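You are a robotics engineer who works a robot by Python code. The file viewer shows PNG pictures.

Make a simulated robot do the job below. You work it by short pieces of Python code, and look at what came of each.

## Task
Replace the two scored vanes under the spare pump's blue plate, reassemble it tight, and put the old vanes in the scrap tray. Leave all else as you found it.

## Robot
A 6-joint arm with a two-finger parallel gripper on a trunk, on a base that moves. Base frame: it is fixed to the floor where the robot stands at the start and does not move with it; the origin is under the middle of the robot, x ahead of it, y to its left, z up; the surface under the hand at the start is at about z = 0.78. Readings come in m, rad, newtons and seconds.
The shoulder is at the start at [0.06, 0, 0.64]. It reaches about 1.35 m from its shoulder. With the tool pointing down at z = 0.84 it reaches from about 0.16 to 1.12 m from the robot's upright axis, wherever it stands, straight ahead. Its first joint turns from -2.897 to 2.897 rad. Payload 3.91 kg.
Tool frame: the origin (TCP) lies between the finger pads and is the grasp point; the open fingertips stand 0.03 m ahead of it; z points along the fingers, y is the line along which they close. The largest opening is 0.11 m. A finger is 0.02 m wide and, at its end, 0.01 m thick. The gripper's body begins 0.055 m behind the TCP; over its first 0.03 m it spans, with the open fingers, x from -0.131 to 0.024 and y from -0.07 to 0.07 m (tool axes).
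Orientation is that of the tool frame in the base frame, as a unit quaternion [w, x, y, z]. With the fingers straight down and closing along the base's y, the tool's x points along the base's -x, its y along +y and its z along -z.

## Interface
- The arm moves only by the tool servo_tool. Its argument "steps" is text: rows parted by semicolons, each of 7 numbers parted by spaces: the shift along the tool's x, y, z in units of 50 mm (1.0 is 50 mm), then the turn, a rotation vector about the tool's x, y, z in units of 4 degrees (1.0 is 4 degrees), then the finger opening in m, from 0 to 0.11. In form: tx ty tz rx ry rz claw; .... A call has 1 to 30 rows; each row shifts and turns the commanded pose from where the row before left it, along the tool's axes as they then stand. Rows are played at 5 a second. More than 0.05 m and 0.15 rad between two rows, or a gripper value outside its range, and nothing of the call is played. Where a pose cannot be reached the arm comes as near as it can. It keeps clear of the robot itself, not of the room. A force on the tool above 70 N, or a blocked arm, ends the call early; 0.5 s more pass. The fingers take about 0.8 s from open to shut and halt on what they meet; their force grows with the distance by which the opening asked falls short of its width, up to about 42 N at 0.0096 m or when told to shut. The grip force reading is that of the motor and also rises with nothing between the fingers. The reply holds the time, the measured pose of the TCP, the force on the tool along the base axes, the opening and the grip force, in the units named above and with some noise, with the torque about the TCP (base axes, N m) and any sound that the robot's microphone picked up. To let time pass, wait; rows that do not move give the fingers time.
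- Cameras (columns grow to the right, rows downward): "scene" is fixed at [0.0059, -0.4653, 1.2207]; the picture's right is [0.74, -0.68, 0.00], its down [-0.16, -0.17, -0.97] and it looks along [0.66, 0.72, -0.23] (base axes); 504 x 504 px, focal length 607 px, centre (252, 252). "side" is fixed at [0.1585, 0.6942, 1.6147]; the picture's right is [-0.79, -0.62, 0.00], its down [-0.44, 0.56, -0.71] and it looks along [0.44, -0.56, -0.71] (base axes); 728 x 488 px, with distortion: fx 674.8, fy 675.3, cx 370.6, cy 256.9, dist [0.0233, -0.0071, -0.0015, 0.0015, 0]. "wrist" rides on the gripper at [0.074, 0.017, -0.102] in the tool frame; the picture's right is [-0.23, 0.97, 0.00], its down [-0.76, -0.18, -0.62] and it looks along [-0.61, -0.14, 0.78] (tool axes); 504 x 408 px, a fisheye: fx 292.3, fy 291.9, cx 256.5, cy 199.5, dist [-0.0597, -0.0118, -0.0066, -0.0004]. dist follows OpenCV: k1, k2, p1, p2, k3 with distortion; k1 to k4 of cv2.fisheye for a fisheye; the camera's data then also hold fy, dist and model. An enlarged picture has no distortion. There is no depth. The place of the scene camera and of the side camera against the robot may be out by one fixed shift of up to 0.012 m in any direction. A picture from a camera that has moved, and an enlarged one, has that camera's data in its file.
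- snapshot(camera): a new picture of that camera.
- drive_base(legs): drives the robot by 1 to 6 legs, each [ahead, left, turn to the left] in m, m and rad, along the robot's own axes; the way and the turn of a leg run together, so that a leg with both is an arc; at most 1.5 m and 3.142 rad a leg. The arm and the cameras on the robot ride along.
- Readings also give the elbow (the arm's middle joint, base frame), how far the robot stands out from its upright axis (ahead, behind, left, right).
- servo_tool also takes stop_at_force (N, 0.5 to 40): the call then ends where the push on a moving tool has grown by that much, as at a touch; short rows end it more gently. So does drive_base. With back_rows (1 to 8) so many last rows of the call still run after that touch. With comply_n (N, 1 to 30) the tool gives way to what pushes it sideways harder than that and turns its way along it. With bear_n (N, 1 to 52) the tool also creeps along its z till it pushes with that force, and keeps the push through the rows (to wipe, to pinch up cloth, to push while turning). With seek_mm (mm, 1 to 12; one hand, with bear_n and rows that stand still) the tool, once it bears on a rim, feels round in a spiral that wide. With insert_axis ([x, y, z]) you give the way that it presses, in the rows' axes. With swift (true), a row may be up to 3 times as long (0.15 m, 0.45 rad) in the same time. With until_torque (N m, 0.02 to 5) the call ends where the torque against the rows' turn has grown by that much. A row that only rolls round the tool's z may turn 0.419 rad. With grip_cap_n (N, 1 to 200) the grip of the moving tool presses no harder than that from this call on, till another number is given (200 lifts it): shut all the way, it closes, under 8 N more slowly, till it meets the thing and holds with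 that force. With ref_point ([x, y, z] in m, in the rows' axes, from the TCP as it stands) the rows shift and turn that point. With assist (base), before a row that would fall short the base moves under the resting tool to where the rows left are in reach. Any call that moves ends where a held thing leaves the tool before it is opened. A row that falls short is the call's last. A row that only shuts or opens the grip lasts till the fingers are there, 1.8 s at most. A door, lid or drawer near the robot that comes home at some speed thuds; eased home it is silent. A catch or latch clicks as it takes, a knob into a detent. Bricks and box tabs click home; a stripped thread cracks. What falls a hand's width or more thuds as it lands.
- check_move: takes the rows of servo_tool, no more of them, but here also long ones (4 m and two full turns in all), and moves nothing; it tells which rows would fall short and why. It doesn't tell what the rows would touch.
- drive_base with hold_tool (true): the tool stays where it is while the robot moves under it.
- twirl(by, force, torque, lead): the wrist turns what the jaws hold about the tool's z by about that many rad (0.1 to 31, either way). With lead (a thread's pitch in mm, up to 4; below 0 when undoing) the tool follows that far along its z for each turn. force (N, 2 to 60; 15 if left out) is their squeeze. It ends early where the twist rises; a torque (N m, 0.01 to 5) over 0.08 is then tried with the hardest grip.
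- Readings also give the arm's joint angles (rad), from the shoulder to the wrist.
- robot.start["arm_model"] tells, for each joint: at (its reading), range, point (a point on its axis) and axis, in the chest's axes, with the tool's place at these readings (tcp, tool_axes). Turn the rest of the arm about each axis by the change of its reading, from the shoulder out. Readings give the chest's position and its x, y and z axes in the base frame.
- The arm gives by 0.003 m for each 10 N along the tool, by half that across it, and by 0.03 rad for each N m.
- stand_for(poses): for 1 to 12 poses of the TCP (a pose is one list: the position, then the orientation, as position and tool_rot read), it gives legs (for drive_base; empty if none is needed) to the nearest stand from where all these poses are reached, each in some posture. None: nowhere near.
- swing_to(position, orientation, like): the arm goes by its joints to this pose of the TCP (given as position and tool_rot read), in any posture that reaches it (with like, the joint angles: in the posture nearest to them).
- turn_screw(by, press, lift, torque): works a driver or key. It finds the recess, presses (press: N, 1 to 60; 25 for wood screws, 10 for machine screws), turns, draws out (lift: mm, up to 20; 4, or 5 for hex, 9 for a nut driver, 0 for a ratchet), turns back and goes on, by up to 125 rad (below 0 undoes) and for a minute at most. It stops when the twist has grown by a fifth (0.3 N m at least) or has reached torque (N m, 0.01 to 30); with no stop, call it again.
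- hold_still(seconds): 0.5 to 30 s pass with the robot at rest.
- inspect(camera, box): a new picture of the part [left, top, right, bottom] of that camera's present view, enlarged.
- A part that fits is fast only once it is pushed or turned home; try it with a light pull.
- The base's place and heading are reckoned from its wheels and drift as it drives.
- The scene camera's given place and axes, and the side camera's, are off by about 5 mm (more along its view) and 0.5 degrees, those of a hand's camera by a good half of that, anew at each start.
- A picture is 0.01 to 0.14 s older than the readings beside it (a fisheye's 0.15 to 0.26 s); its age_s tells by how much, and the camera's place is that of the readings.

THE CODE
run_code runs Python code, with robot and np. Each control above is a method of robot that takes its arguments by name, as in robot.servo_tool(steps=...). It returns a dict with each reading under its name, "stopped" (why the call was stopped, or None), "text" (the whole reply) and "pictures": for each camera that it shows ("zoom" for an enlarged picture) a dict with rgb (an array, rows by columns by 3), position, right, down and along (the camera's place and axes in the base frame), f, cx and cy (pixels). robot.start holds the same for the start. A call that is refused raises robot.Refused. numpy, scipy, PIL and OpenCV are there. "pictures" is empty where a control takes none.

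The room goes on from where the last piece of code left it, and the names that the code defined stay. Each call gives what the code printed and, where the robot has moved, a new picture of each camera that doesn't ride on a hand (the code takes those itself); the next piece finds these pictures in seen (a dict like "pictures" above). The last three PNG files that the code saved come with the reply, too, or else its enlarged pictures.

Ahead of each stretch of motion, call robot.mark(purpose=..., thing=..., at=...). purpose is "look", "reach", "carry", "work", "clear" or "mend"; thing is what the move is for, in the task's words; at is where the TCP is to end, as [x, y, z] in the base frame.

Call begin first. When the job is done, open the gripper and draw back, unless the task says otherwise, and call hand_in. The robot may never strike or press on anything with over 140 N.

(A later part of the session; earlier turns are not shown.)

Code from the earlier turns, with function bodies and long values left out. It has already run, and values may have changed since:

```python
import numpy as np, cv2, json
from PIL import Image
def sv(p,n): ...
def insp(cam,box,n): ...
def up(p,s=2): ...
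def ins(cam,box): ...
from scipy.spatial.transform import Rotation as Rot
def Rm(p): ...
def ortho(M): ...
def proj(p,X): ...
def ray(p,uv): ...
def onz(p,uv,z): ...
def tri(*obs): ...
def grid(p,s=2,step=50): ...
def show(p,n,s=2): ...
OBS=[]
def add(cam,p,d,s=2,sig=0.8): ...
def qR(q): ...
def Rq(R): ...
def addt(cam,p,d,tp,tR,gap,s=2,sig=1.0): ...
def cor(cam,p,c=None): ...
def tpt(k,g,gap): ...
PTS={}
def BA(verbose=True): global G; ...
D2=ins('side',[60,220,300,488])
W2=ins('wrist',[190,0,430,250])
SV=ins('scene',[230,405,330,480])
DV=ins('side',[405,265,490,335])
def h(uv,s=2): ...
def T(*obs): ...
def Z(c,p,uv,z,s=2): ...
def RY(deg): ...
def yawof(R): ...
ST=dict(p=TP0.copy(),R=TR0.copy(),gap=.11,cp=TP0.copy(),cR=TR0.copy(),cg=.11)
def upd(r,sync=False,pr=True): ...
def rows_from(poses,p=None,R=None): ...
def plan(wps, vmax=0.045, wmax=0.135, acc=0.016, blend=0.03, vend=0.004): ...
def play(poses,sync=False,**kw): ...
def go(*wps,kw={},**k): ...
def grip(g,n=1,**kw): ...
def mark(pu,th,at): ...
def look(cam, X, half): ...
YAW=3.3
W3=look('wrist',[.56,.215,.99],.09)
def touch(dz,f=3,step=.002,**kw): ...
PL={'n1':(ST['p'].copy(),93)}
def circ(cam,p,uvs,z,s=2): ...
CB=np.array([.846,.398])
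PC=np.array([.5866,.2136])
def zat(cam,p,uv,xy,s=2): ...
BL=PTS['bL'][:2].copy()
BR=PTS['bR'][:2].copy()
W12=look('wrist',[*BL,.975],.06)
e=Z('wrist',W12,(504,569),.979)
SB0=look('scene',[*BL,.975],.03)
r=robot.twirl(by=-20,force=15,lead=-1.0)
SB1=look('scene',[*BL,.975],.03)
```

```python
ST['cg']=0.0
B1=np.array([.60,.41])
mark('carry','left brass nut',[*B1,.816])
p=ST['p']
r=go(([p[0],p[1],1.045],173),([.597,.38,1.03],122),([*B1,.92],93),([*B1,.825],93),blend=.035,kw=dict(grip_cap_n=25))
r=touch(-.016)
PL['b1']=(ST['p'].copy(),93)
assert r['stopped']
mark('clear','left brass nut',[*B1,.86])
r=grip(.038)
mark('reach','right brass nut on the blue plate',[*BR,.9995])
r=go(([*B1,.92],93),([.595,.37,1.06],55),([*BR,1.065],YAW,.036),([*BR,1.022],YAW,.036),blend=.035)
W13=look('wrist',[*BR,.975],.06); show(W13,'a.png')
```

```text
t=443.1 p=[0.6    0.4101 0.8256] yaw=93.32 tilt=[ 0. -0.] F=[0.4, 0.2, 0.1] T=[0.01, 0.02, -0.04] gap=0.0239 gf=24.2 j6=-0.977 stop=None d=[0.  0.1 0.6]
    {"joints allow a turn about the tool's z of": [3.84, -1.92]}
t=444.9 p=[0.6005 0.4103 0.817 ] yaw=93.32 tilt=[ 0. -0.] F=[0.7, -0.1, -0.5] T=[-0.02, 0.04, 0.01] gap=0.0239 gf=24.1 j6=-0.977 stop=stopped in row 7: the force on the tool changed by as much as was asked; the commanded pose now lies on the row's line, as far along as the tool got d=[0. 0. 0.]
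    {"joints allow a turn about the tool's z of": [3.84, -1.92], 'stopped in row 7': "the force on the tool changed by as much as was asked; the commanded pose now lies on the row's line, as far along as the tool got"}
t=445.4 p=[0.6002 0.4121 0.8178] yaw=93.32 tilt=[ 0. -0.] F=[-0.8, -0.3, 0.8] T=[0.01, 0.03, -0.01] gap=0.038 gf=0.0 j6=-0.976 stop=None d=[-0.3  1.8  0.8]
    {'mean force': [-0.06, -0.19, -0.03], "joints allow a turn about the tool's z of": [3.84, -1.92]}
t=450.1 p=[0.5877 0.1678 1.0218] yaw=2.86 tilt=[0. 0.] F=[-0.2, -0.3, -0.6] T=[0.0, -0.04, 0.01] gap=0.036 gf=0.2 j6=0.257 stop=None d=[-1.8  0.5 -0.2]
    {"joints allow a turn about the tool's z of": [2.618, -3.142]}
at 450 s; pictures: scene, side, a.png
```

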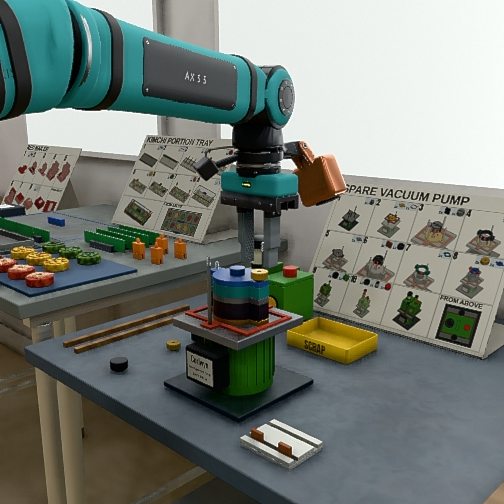

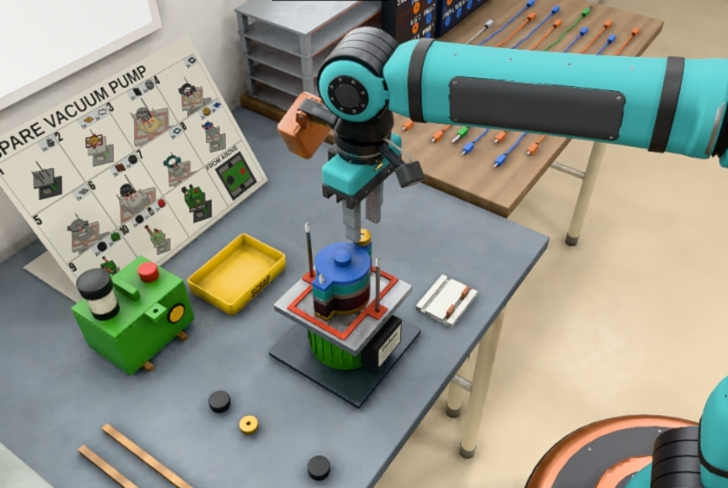

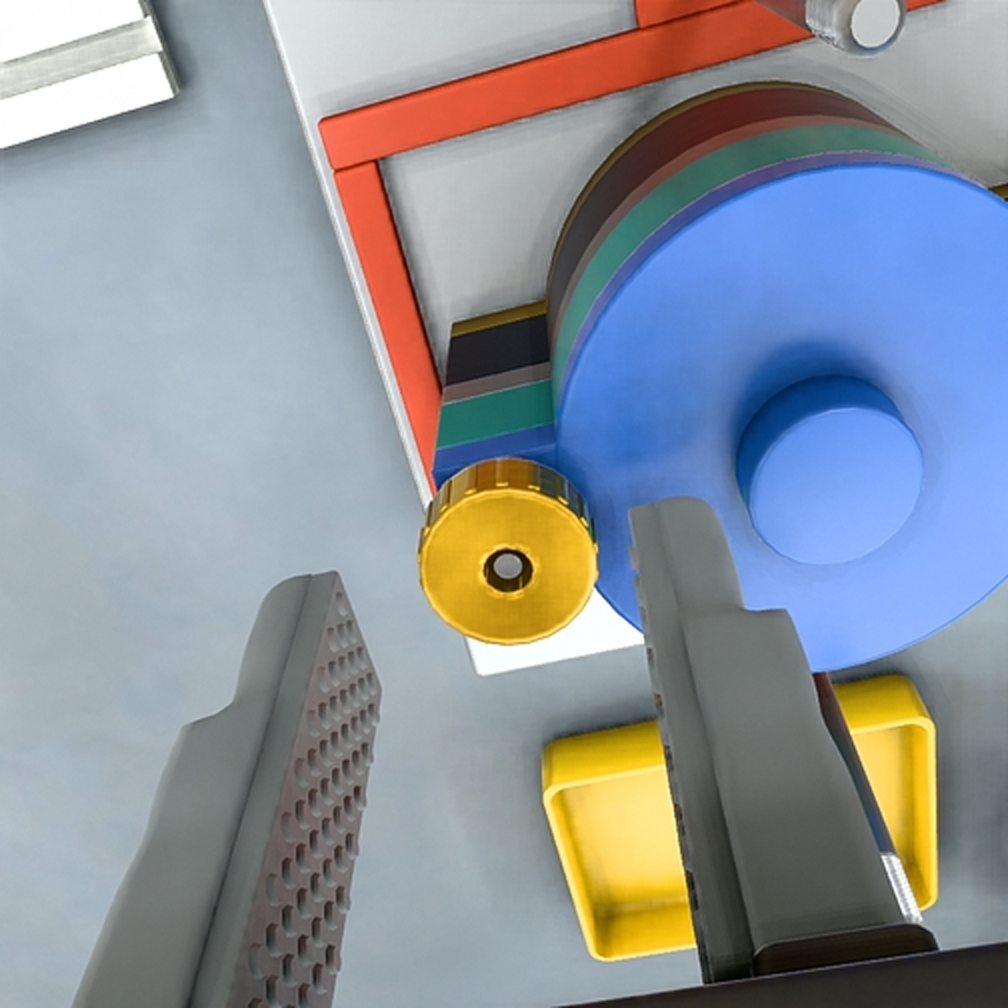

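```python
e=Z('wrist',W13,(508,571),.9792); print(e,BR,ST['p'])
ST['cp']=ST['p'].copy()
r=go(([e[0]+.0004,e[1],.9992],YAW,.034))
r=grip(0.0,grip_cap_n=200)
assert np.linalg.norm(r['mean force'])<6
mark('work','right brass nut on the blue plate',[*BR,1.012])
r=robot.twirl(by=-31,force=15,torque=1.0,lead=-1.0); upd(r,sync=True)
if not r['stopped'] and np.abs(np.degrees(ST['R'][:2,2])).max()<.9:
    r=robot.twirl(by=-22,force=15,lead=-1.0); upd(r,sync=True)
A=look('scene',[*BR,.98],.03); show(A,'a.png',1)
```

```text
[0.5891 0.1679 0.9792] [0.5895 0.1673] [0.5877 0.1678 1.0218]
t=451.5 p=[0.5886 0.1672 0.9987] yaw=2.86 tilt=[-0.11 -0.  ] F=[0.5, -0.4, -0.4] T=[0.0, -0.06, 0.01] gap=0.0338 gf=0.0 j6=0.257 stop=None d=[-0.9 -0.7 -0.5]
    {"joints allow a turn about the tool's z of": [2.618, -3.142]}
t=452.1 p=[0.5886 0.1675 0.9987] yaw=2.86 tilt=[-0.11 -0.  ] F=[0.2, -0.1, 1.2] T=[0.0, -0.01, 0.0] gap=0.0235 gf=42.7 j6=0.258 stop=None d=[-0.9 -0.4 -0.5]
    {'mean force': [0.48, 0.17, 0.47], "joints allow a turn about the tool's z of": [2.618, -3.142]}
t=512.7 p=[0.5888 0.1677 0.9998] yaw=163.20 tilt=[0.02 0.11] F=[-1.3, -0.2, 0.0] T=[0.02, -0.01, 0.01] gap=0.0384 gf=0.1 j6=-2.543 stop=None d=[0. 0. 0.]
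    {'mean force': [-0.38, 0.05, 0.12], 'fingers rolled': -15.359, 'strokes': 6}
t=569.5 p=[0.5892 0.167  1.0076] yaw=163.68 tilt=[0.16 0.32] F=[0.8, 0.3, -1.3] T=[-0.02, -0.01, 0.02] gap=0.0244 gf=12.8 j6=-2.555 stop=it has come off its thread and is still held d=[0. 0. 0.]
    {'fingers rolled': -12.566, 'strokes': 5}
at 569 s; pictures: scene, side, a.png
```

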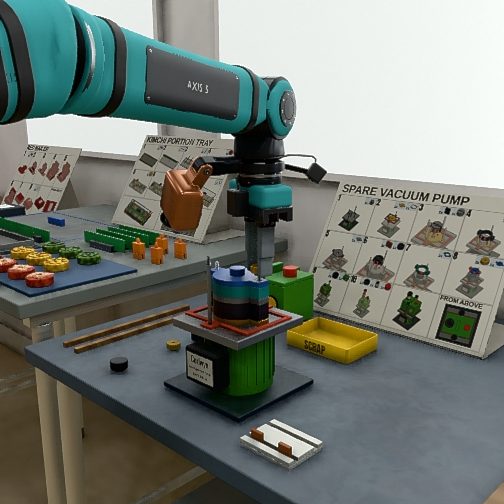

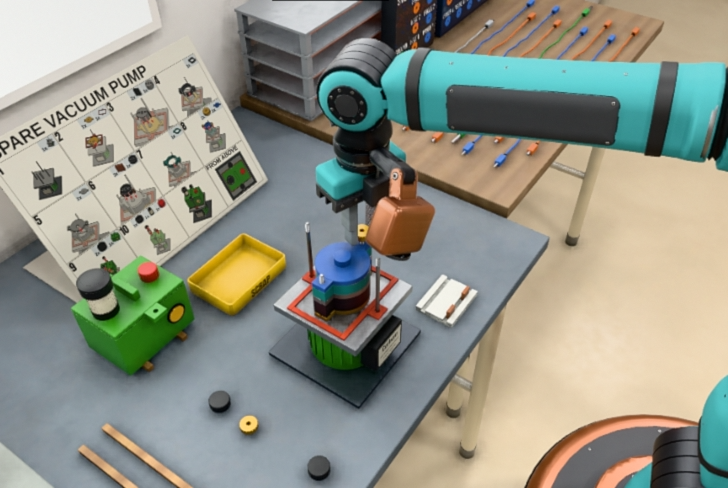

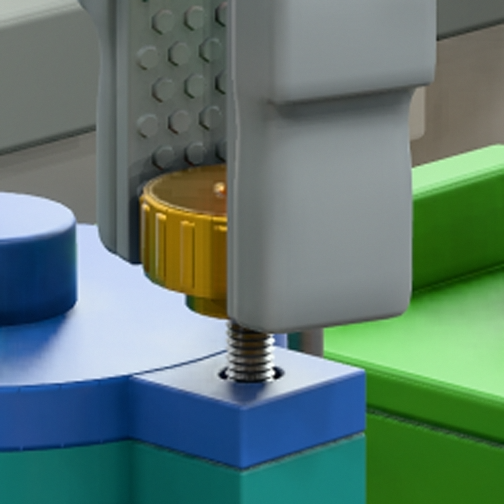

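```python
ST['cg']=0.0
B2=np.array([.54,.41])
mark('carry','right brass nut',[*B2,.813])
p=ST['p']
r=go(([p[0],p[1],1.06],163.5),([.575,.28,1.065],130),([.545,.39,1.02],105),([*B2,.92],93),([*B2,.822],93),blend=.03,kw=dict(grip_cap_n=25))
r=touch(-.016)
PL['b2']=(ST['p'].copy(),93)
assert r['stopped']
mark('clear','right brass nut',[*B2,.86])
r=grip(.038)
mark('reach','blue plate',[*PC,.997])
r=go(([*B2,.92],93),([.565,.37,1.06],55),([*PC,1.06],YAW,.036),([*PC,1.022],YAW,.036),blend=.035)
W14=look('wrist',[*PC,.97],.07); show(W14,'a.png')
```

```text
t=573.4 p=[0.5399 0.4103 0.8212] yaw=93.24 tilt=[-0.08 -0.08] F=[0.1, 0.0, -0.9] T=[-0.02, 0.02, -0.01] gap=0.024 gf=24.0 j6=-0.922 stop=None d=[-0.1  0.3 -0.8]
    {"joints allow a turn about the tool's z of": [3.84, -2.094]}
t=575.5 p=[0.5391 0.4102 0.8123] yaw=93.40 tilt=[ 0.   -0.16] F=[-0.6, 0.0, -0.7] T=[-0.01, 0.01, 0.0] gap=0.024 gf=23.8 j6=-0.922 stop=stopped in row 8: the force on the tool changed by as much as was asked; the commanded pose now lies on the row's line, as far along as the tool got d=[0. 0. 0.]
    {"joints allow a turn about the tool's z of": [3.84, -2.094], 'stopped in row 8': "the force on the tool changed by as much as was asked; the commanded pose now lies on the row's line, as far along as the tool got"}
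t=576.0 p=[0.5392 0.4097 0.8121] yaw=93.24 tilt=[0.24 0.25] F=[0.2, 0.0, 0.0] T=[-0.01, 0.0, -0.03] gap=0.038 gf=0.2 j6=-0.92 stop=None d=[ 0.1 -0.5 -0.2]
    {'mean force': [-0.21, 0.1, -0.15], "joints allow a turn about the tool's z of": [3.84, -2.094]}
t=580.3 p=[0.5869 0.214  1.0223] yaw=2.86 tilt=[-0.23  0.22] F=[-0.5, 0.4, -1.0] T=[0.0, 0.0, 0.03] gap=0.0361 gf=0.1 j6=0.332 stop=None d=[0.3 0.4 0.3]
    {"joints allow a turn about the tool's z of": [2.618, -3.316]}
at 580 s; pictures: scene, side, a.png
```

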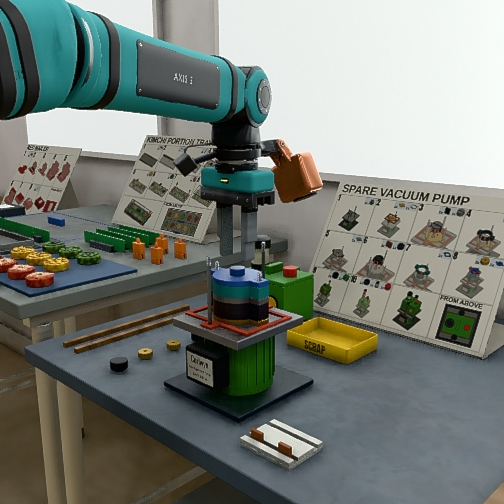

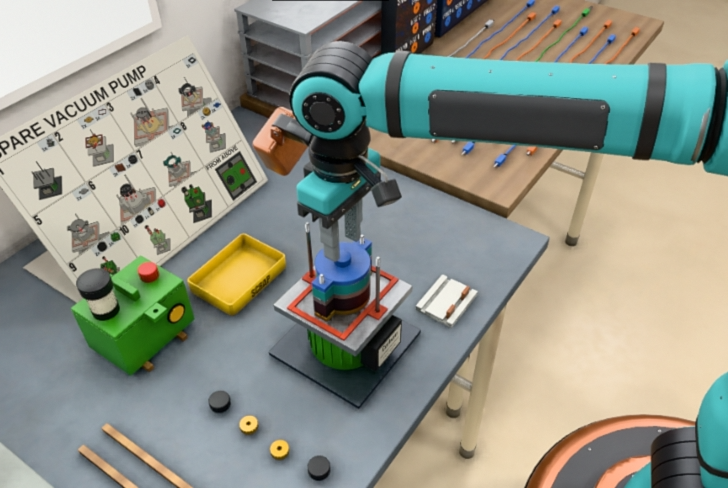

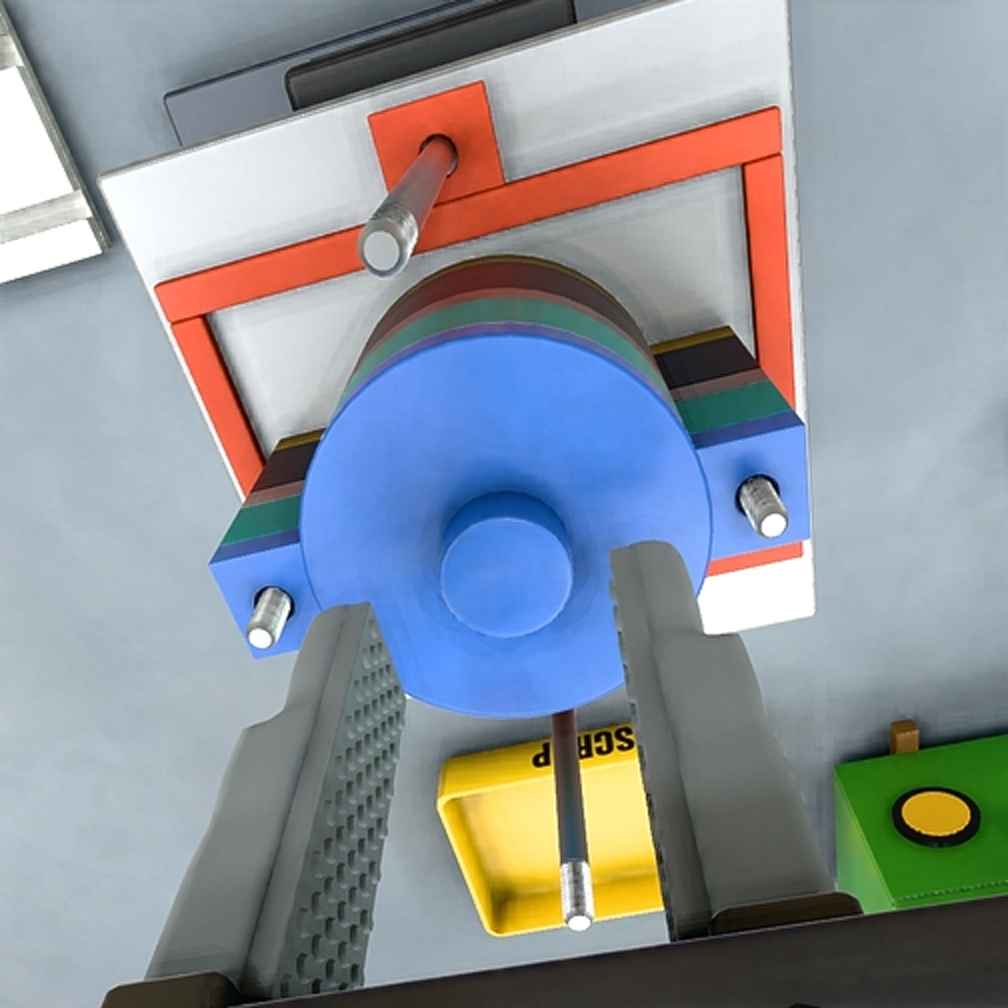

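```python
e=Z('wrist',W14,(507,577),.976); print(e,PC,ST['p'])
r=go(([*PC,.9968],YAW,.033))
r=grip(0.0,grip_cap_n=200)
PLT0=dict(cp=ST['cp'].copy(),p=ST['p'].copy(),R=ST['cR'].copy())
W15=look('wrist',[*PC,.97],.07); show(W15,'a.png')
PB=np.array([.53,.539])
mark('carry','blue plate',[*PB,.829])
r=go(([*PC,1.022],),vmax=.005,kw=dict(stop_at_force=12))
W16=look('wrist',[*PC,.99],.07); show(W16,'b.png')
A=look('scene',[*PC,.97],.07); show(A,'c.png')
```

```text
[0.5838 0.2145 0.976 ] [0.5866 0.2136] [0.5869 0.214  1.0223]
t=581.3 p=[0.5863 0.2125 0.9951] yaw=2.86 tilt=[-0.23  0.22] F=[-0.5, 0.3, -0.1] T=[-0.01, 0.01, -0.01] gap=0.0334 gf=0.3 j6=0.332 stop=None d=[-0.3 -1.1 -1.7]
    {"joints allow a turn about the tool's z of": [2.618, -3.316]}
t=582.1 p=[0.5862 0.2128 0.9952] yaw=2.98 tilt=[-0.12  0.34] F=[0.8, 0.0, 0.0] T=[0.01, 0.0, 0.02] gap=0.0228 gf=42.1 j6=0.332 stop=None d=[-0.4 -0.8 -1.6]
    {'mean force': [-0.02, -0.68, 0.78], "joints allow a turn about the tool's z of": [2.618, -3.316]}
t=583.8 p=[0.5858 0.2133 1.0223] yaw=2.98 tilt=[-0.12  0.34] F=[0.4, -0.2, -1.5] T=[0.01, -0.01, -0.01] gap=0.0228 gf=41.7 j6=0.332 stop=None d=[-0.8 -0.3  0.3]
    {"joints allow a turn about the tool's z of": [2.618, -3.316]}
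at 584 s; pictures: scene, side, a.png, b.png, c.png
```

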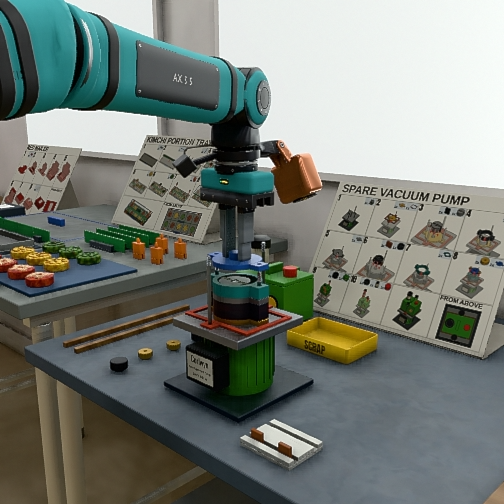

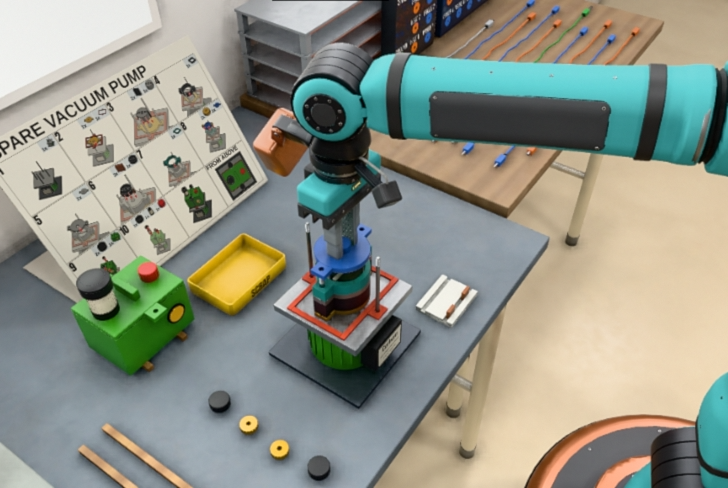

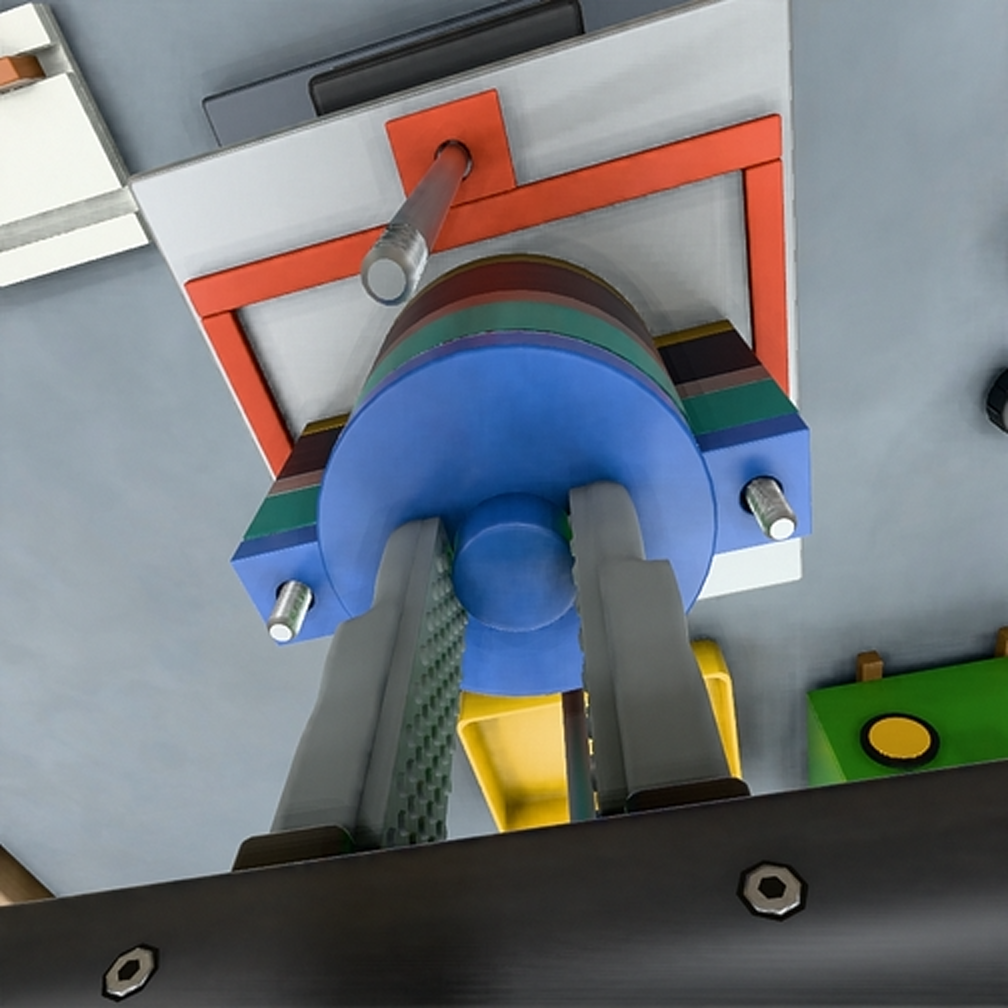

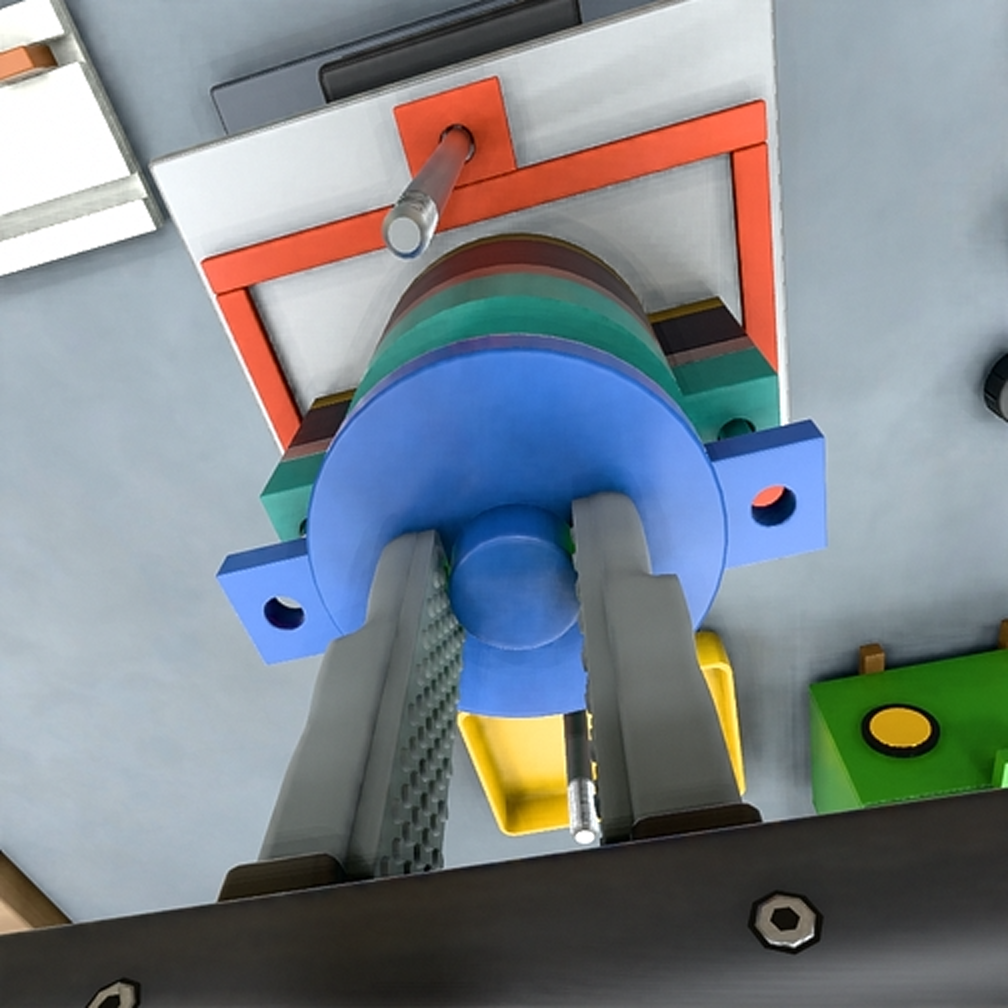

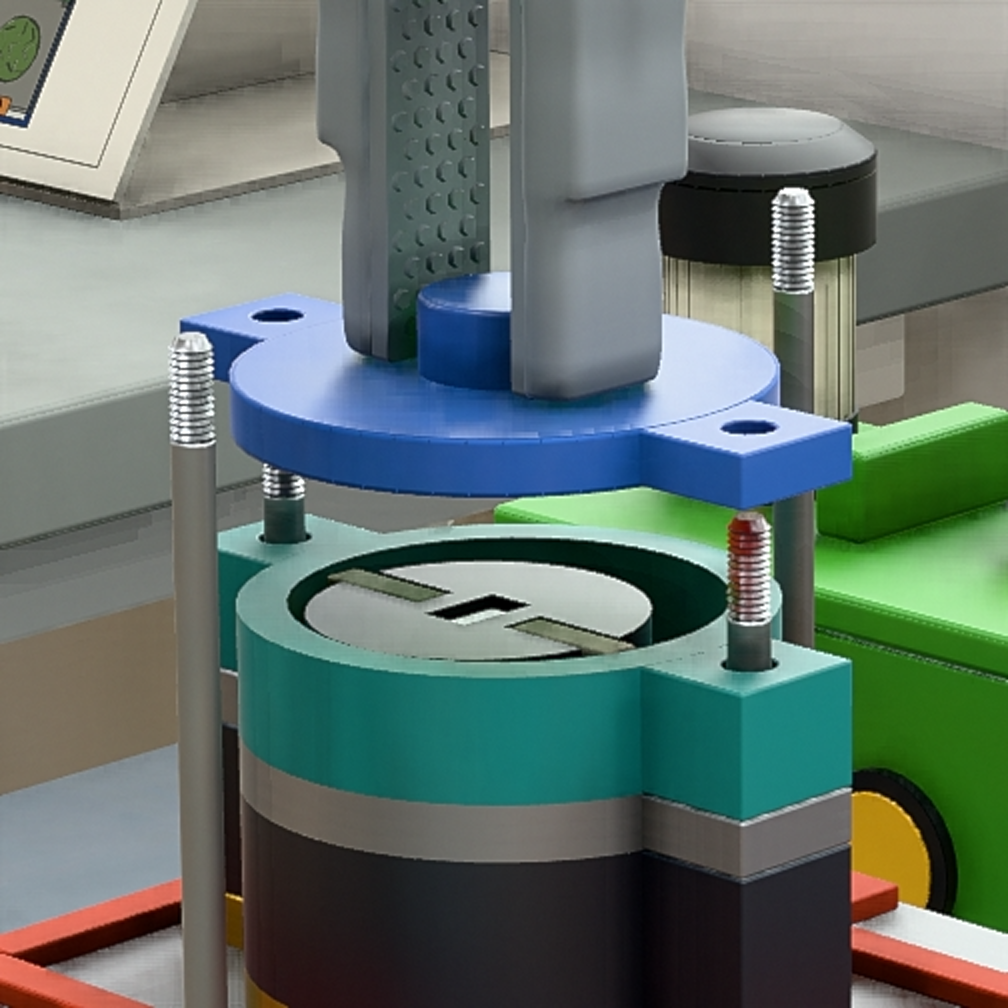

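```python
r=go(([*PC,1.06],YAW),([.56,.40,1.05],YAW),([*PB,.93],YAW),([*PB,.836],YAW),blend=.035,vmax=.04)
r=touch(-.016)
PL['plate']=(ST['p'].copy(),YAW)
A=look('scene',[*PB,.80],.08); show(A,'a.png',1)
D6=look('side',[*PC,.955],.08); show(D6,'b.png')
S6=look('scene',[*PC,.955],.055); show(S6,'c.png')
```

```text
t=587.5 p=[0.5305 0.5401 0.8344] yaw=2.98 tilt=[-0.12  0.34] F=[-0.7, -0.1, -1.2] T=[0.01, -0.01, 0.01] gap=0.0228 gf=41.9 j6=0.799 stop=None d=[ 0.5  1.1 -1.6]
    {"joints allow a turn about the tool's z of": [2.094, -3.665]}
t=589.4 p=[0.5315 0.5393 0.828 ] yaw=2.86 tilt=[-0.12  0.34] F=[0.7, 0.2, -1.0] T=[-0.01, -0.01, -0.02] gap=0.0228 gf=41.6 j6=0.799 stop=stopped in row 7: the force on the tool changed by as much as was asked; the commanded pose now lies on the row's line, as far along as the tool got d=[0. 0. 0.]
    {"joints allow a turn about the tool's z of": [2.094, -3.665], 'stopped in row 7': "the force on the tool changed by as much as was asked; the commanded pose now lies on the row's line, as far along as the tool got"}
at 589 s; pictures: scene, side, a.png, b.png, c.png
```

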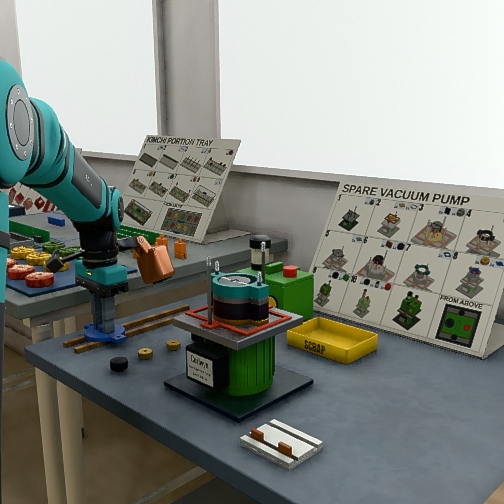

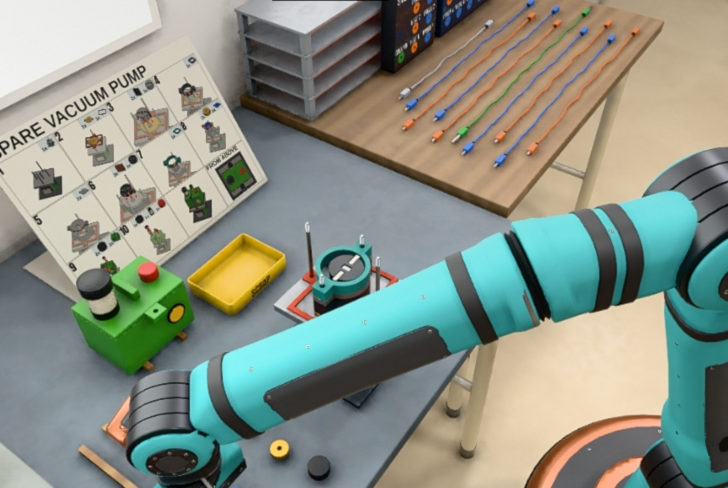

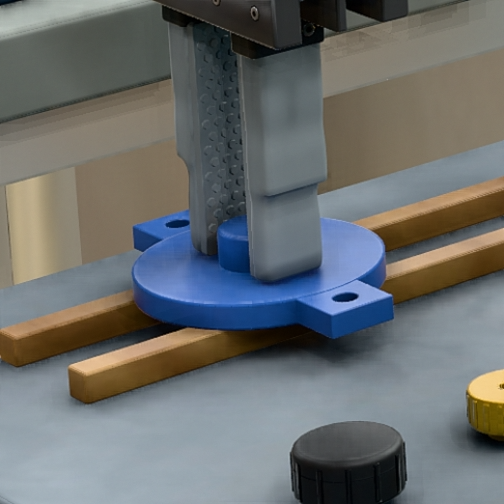

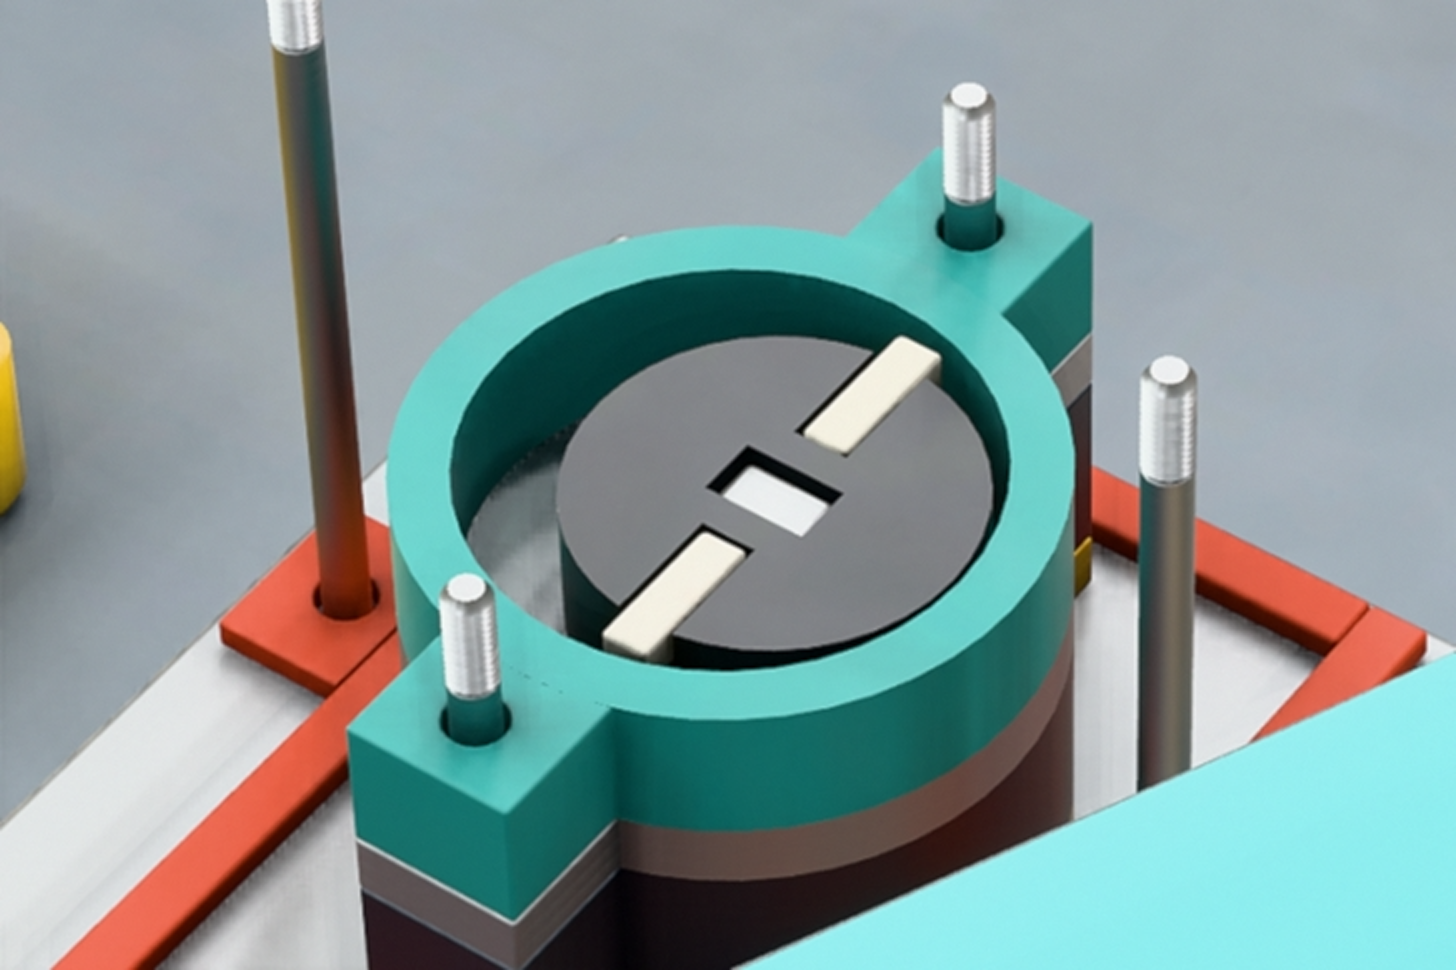

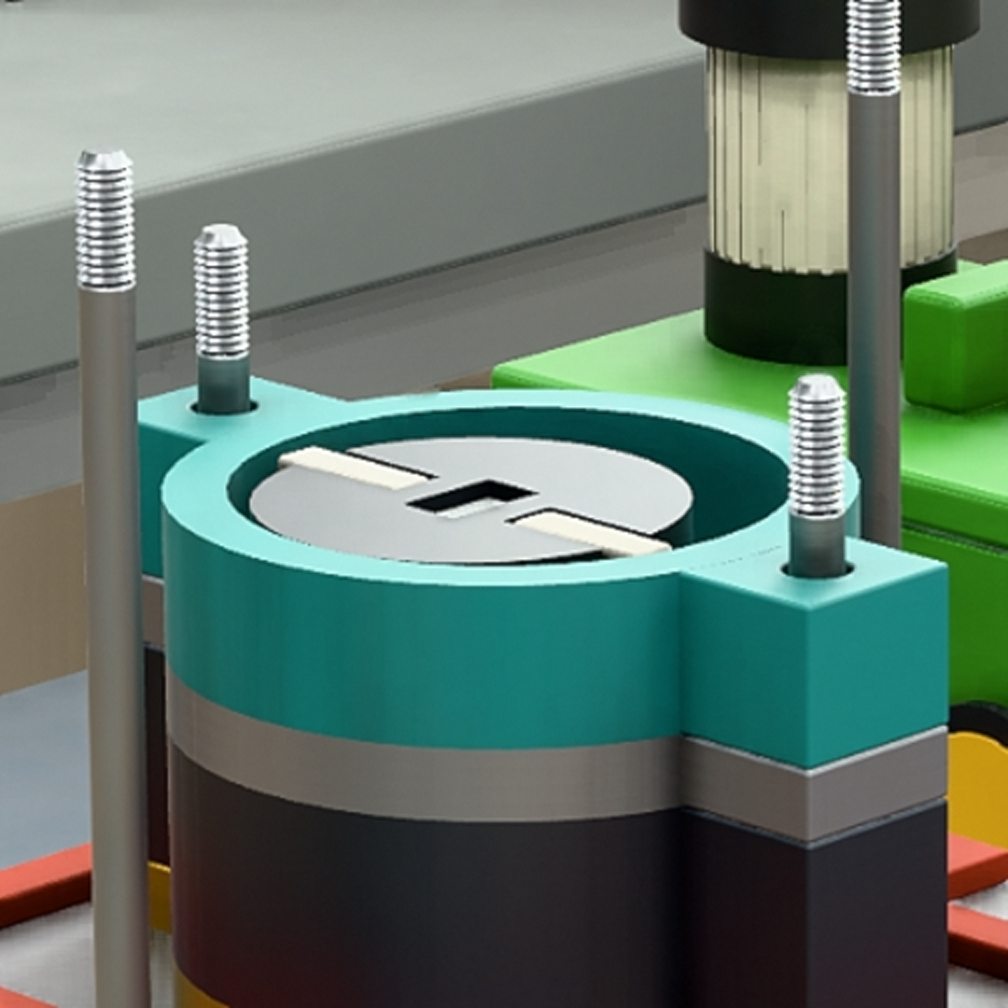

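```python
add('scene',S6,dict(tL=(221,229),tR=(817,380),sF=(104,155)),sig=1)
add('side',D6,dict(tL=(466,585),tR=(968,94),sF=(1169,369)),sig=1)
add('wrist',W14,dict(tL=(772,525),tR=(260,638),sF=(381,250),sB=(579,922),fFR=(98,178),pFR=(164,96),gFL=(779,107),gFR=(154,287),tabR=(368,116),tabL=(484,81)),sig=2)
add('wrist',W15,dict(tL=(782,528),tR=(281,633),sF=(385,279),fFR=(130,179),pFR=(202,100),gFL=(779,115),gFR=(185,283),tabR=(386,123),tabL=(496,90)),sig=2)
BA()
for k in ['sF','sB','tL','tR','bL','bR','knob']: print(k,PTS[k])
c0=(PTS['tL']+PTS['tR'])/2; ang=np.arctan2(PTS['sB'][1]-PTS['sF'][1],PTS['sB'][0]-PTS['sF'][0]); ang2=np.arctan2(-(PTS['tL'][0]-PTS['tR'][0]),PTS['tL'][1]-PTS['tR'][1]); print(c0,np.degrees(ang),np.degrees(ang2))
print('ear corner',T(('scene',S6,(807,609),2),('side',D6,(1091,223),2)))
print('vane corner',T(('scene',S6,(281,459),2),('side',D6,(644,652),2)),T(('scene',S6,(514,521),2),('side',D6,(845,456),2)))
A2=Rot.from_euler('z',3.35,degrees=True).as_matrix()
def loc(X): return ((A2.T@(np.array([X[0],X[1],X[2] if len(X)>2 else 0])-[c0[0],c0[1],0]))*1000).round(1)
zr=.957
c=circ('side',D6,[(557,495),(993,485),(785,335),(775,650),(620,385),(930,600)],zr); print('rotor',loc(c[0]),c[1:])
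c=circ('side',D6,[(450,470),(1010,470),(735,269),(735,671),(540,322),(930,612)],.9575); print('ring in',loc(c[0]),c[1:])
c=circ('side',D6,[(387,480),(1075,470),(740,226),(735,719),(500,290),(970,645)],.9575); print('ring out',loc(c[0]),c[1:])
print('vaneL',[loc(Z('side',D6,uv,zr)) for uv in[(706,532),(748,550),(644,652),(603,632)]])
print('vaneR',[loc(Z('side',D6,uv,zr)) for uv in[(902,335),(942,355),(845,456),(804,434)]])
print('slotL',[loc(Z('side',D6,uv,zr)) for uv in[(704,524),(754,550)]],'slotR',[loc(Z('side',D6,uv,zr)) for uv in[(795,432),(846,458)]])
print('hole',[loc(Z('side',D6,uv,zr)) for uv in[(748,445),(844,494),(802,537),(706,487)]])
print('studs',loc(PTS['tL']),loc(PTS['tR']),loc(PTS['sF']),loc(PTS['sB']))
print('earL',[loc(Z('side',D6,uv,.9575)) for uv in[(349,730),(505,812),(611,708)]])
print('new vane',[Z('side',DV,uv,.8025,1) for uv in[(400,270),(418,278),(375,331),(357,320)]])
print('vane1',T(('scene',SV,(277,264),1),('side',DV,(488,172),1)),'vane2',T(('scene',SV,(138,193),1),('side',DV,(387,300),1)))
```

```text
rms 0.9682926416113937 G [ 0.0232 -0.0642  0.0253  0.0461  0.0094  0.0298]
scene [-5.151  -0.2263  3.6215] [ 0.4883  0.2931 -0.3397]
side [-4.4032 -2.6793 -7.7402] [ 0.0905 -0.1758  0.1261]
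wrist [ 1.6959 -3.1341  4.8035] [-0.5245  0.3558  0.3297]
  out wrist cFL [-1.9341  0.5297]
  out wrist cFL [ 1.4675 -2.3536]
  out wrist cFR [ 2.6907 -2.4967]
  out wrist cBR [ 1.6695 -3.0926]
  out wrist fFR [ 2.7254 -0.6231]
  out wrist nF [ 2.4    -0.9526]
  out wrist pFR [ 2.355 -1.448]
  out wrist tL [1.6781 6.2644]
  out wrist tR [-0.7481  5.7695]
  out wrist sF [-0.0967  7.1488]
  out wrist sB [0.2237 7.4512]
  out side Lp [ 0.8635 -4.9087]
  out side s2 [ 1.7605 -0.4884]
  out wrist Rp [ 3.071  -4.2146]
  out wrist Rm [ 1.3605 -5.2605]
sF [0.5288 0.2103 1.0052]
sB [0.6445 0.2175 1.0053]
tL [0.5838 0.2597 0.9775]
tR [0.5895 0.168  0.9775]
bL [0.5839 0.2597 0.9788]
bR [0.5895 0.1678 0.9791]
knob [0.5865 0.2139 0.9759]
[0.5867 0.2139 0.9775] 3.534228999708605 3.541693584631231
ear corner (array([0.5792, 0.1586, 0.9567]), [0.0, 0.0])
vane corner (array([0.5763, 0.2407, 0.9562]), [0.1, 0.1]) (array([0.5783, 0.2041, 0.9563]), [0.2, 0.2])
rotor [-6.3  0.1  0. ] (np.float64(0.024), array([-0.02, -0.03,  0.08,  0.09, -0.06, -0.06]))
ring in [-0.3  0.3  0. ] (np.float64(0.0311), array([-0.17, -0.19, -0.14, -0.15,  0.31,  0.34]))
ring out [-0.3  0.2  0. ] (np.float64(0.038), array([-0.15,  0.04, -0.19,  0.02,  0.28,  0.01]))
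vaneL [array([ -3.9,   9.6, 957. ]), array([ -9.3,   9.2, 957. ]), array([ -9.1,  27.9, 957. ]), array([ -3.7,  28. , 957. ])]
vaneR [array([ -3.7, -27.5, 957. ]), array([ -9.2, -27.5, 957. ]), array([ -9.6,  -8.5, 957. ]), array([ -3.9,  -8.7, 957. ])]
slotL [array([ -3. ,   8.8, 957. ]), array([ -9.8,   8.8, 957. ])] slotR [array([ -2.9,  -8.4, 957. ]), array([ -9.8,  -8.3, 957. ])]
hole [array([  0.2,  -3.8, 957. ]), array([-12.9,  -3.7, 957. ]), array([-13. ,   4.2, 957. ]), array([  0.2,   4.1, 957. ])]
studs [ -0.2  46.  977.5] [  0.2 -46.  977.5] [ -58.    -0.1 1005.2] [  58.     0.2 1005.3]
earL [array([  9.6,  55.4, 957.5]), array([-11.2,  55.2, 957.5]), array([-11.4,  36.8, 957.5])]
new vane [array([0.4923, 0.0578, 0.8025]), array([0.4877, 0.0573, 0.8025]), array([0.4867, 0.0768, 0.8025]), array([0.4917, 0.0766, 0.8025])]
vane1 (array([0.493 , 0.0186, 0.8015]), [0.1, 0.1]) vane2 (array([0.4901, 0.0666, 0.8017]), [0.1, 0.1])
at 589 s; pictures: none, as the robot has not moved
```

```python
import time
OBS[:]=[o for o in OBS if not(o[0]=='wrist' and (np.allclose(o[1]['position'],W14['position']) or np.allclose(o[1]['position'],W3['position'])))]
BA()
for k in ['sF','sB','tL','tR','bL','bR','knob']: print(k,PTS[k])
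def plane(cam,p,a,b):
    o,d1=ray(cor(cam,p),h(a)); _,d2=ray(cor(cam,p),h(b)); n=np.cross(d1,d2); return n/np.linalg.norm(n),o
n1,o1=plane('wrist',W2,(950,0),(812,790)); n2,o2=plane('side',D2,(0,762),(245,970))
for x in(.5,.65,.8):
    print(x,np.linalg.solve([n1[1:],n2[1:]],[n1@o1-n1[0]*x,n2@o2-n2[0]*x]))
A=ins('scene',[0,190,200,390]); show(A,'a.png')
```

```text
rms 0.7532739251836134 G [ 0.0235 -0.064   0.0252  0.0459  0.0094  0.0299]
scene [-5.9039  2.5456  6.2326] [ 0.2813  0.2725 -0.3128]
side [-3.5392 -2.258  -6.387 ] [ 0.0639 -0.0927 -0.0129]
wrist [ 1.6367 -3.5356  5.1177] [-0.3763  0.3659  0.1943]
  out side Lp [ 0.8245 -4.6558]
  out side s1 [ 2.3141 -0.7979]
  out side s2 [ 2.8342 -0.5291]
  out wrist Rp [ 2.912  -4.1684]
  out wrist Rm [ 1.4154 -5.1254]
sF [0.529  0.2108 1.0055]
sB [0.6444 0.2179 1.006 ]
tL [0.584  0.2602 0.9781]
tR [0.5896 0.1686 0.978 ]
bL [0.584  0.2601 0.9794]
bR [0.5895 0.1684 0.9795]
knob [0.5865 0.2144 0.9765]
0.5 [0.6246 0.8523]
0.65 [0.634  0.8547]
0.8 [0.6434 0.8571]
at 589 s; pictures: a.png
```

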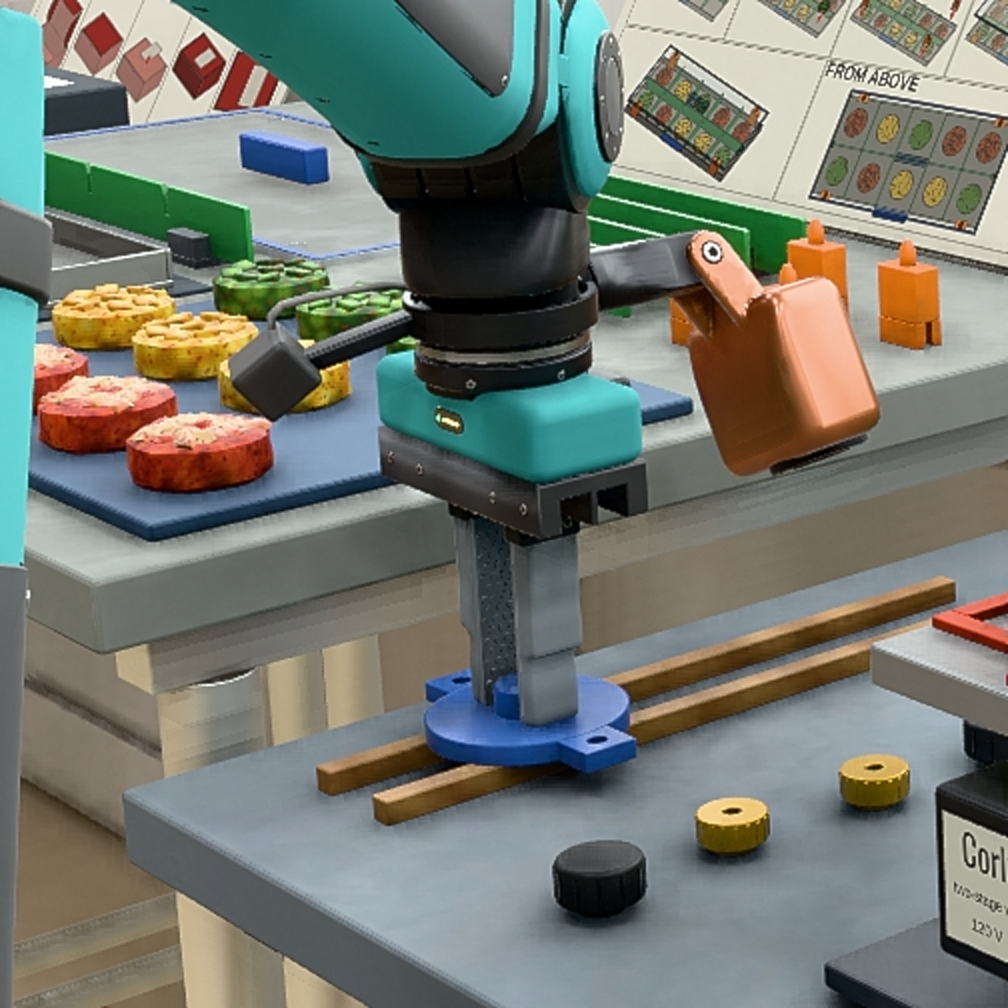

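```python
PC=np.array([.5867,.2138])
mark('clear','blue plate',[*PB,.87])
r=grip(.036)
mark('reach','teal ring',[*PC,.9755])
r=go(([*PB,.93],YAW,.045),([.56,.39,1.06],-20,.07),([*PC,1.065],-42,.09),([*PC,1.015],-42,.09),blend=.035)
time.sleep(.5)
W17=look('wrist',[*PC,.957],.07); show(W17,'a.png'); print(W17['position'],r['pictures'].keys())
A=look('side',[*PC,1.05],.18); show(A,'b.png')
B=look('scene',[*PC,1.06],.16); show(B,'c.png')
```

```text
t=590.0 p=[0.5316 0.5394 0.8278] yaw=2.86 tilt=[-0.24  0.34] F=[-1.5, 0.8, 2.0] T=[0.0, 0.0, 0.02] gap=0.0356 gf=0.2 j6=0.799 stop=None d=[ 0.1  0.1 -0.2]
    {'mean force': [-0.36, -0.2, -0.17], "joints allow a turn about the tool's z of": [2.094, -3.665]}
t=593.6 p=[0.5846 0.2154 1.0165] yaw=-41.58 tilt=[ 0.36 -0.01] F=[0.1, -0.5, 0.1] T=[0.01, 0.0, 0.01] gap=0.09 gf=0.0 j6=1.117 stop=None d=[-2.1  1.6  1.5]
    {"joints allow a turn about the tool's z of": [1.745, -4.014]}
[0.5399 0.2772 1.1163] dict_keys([])
at 594 s; pictures: scene, side, a.png, b.png, c.png
```

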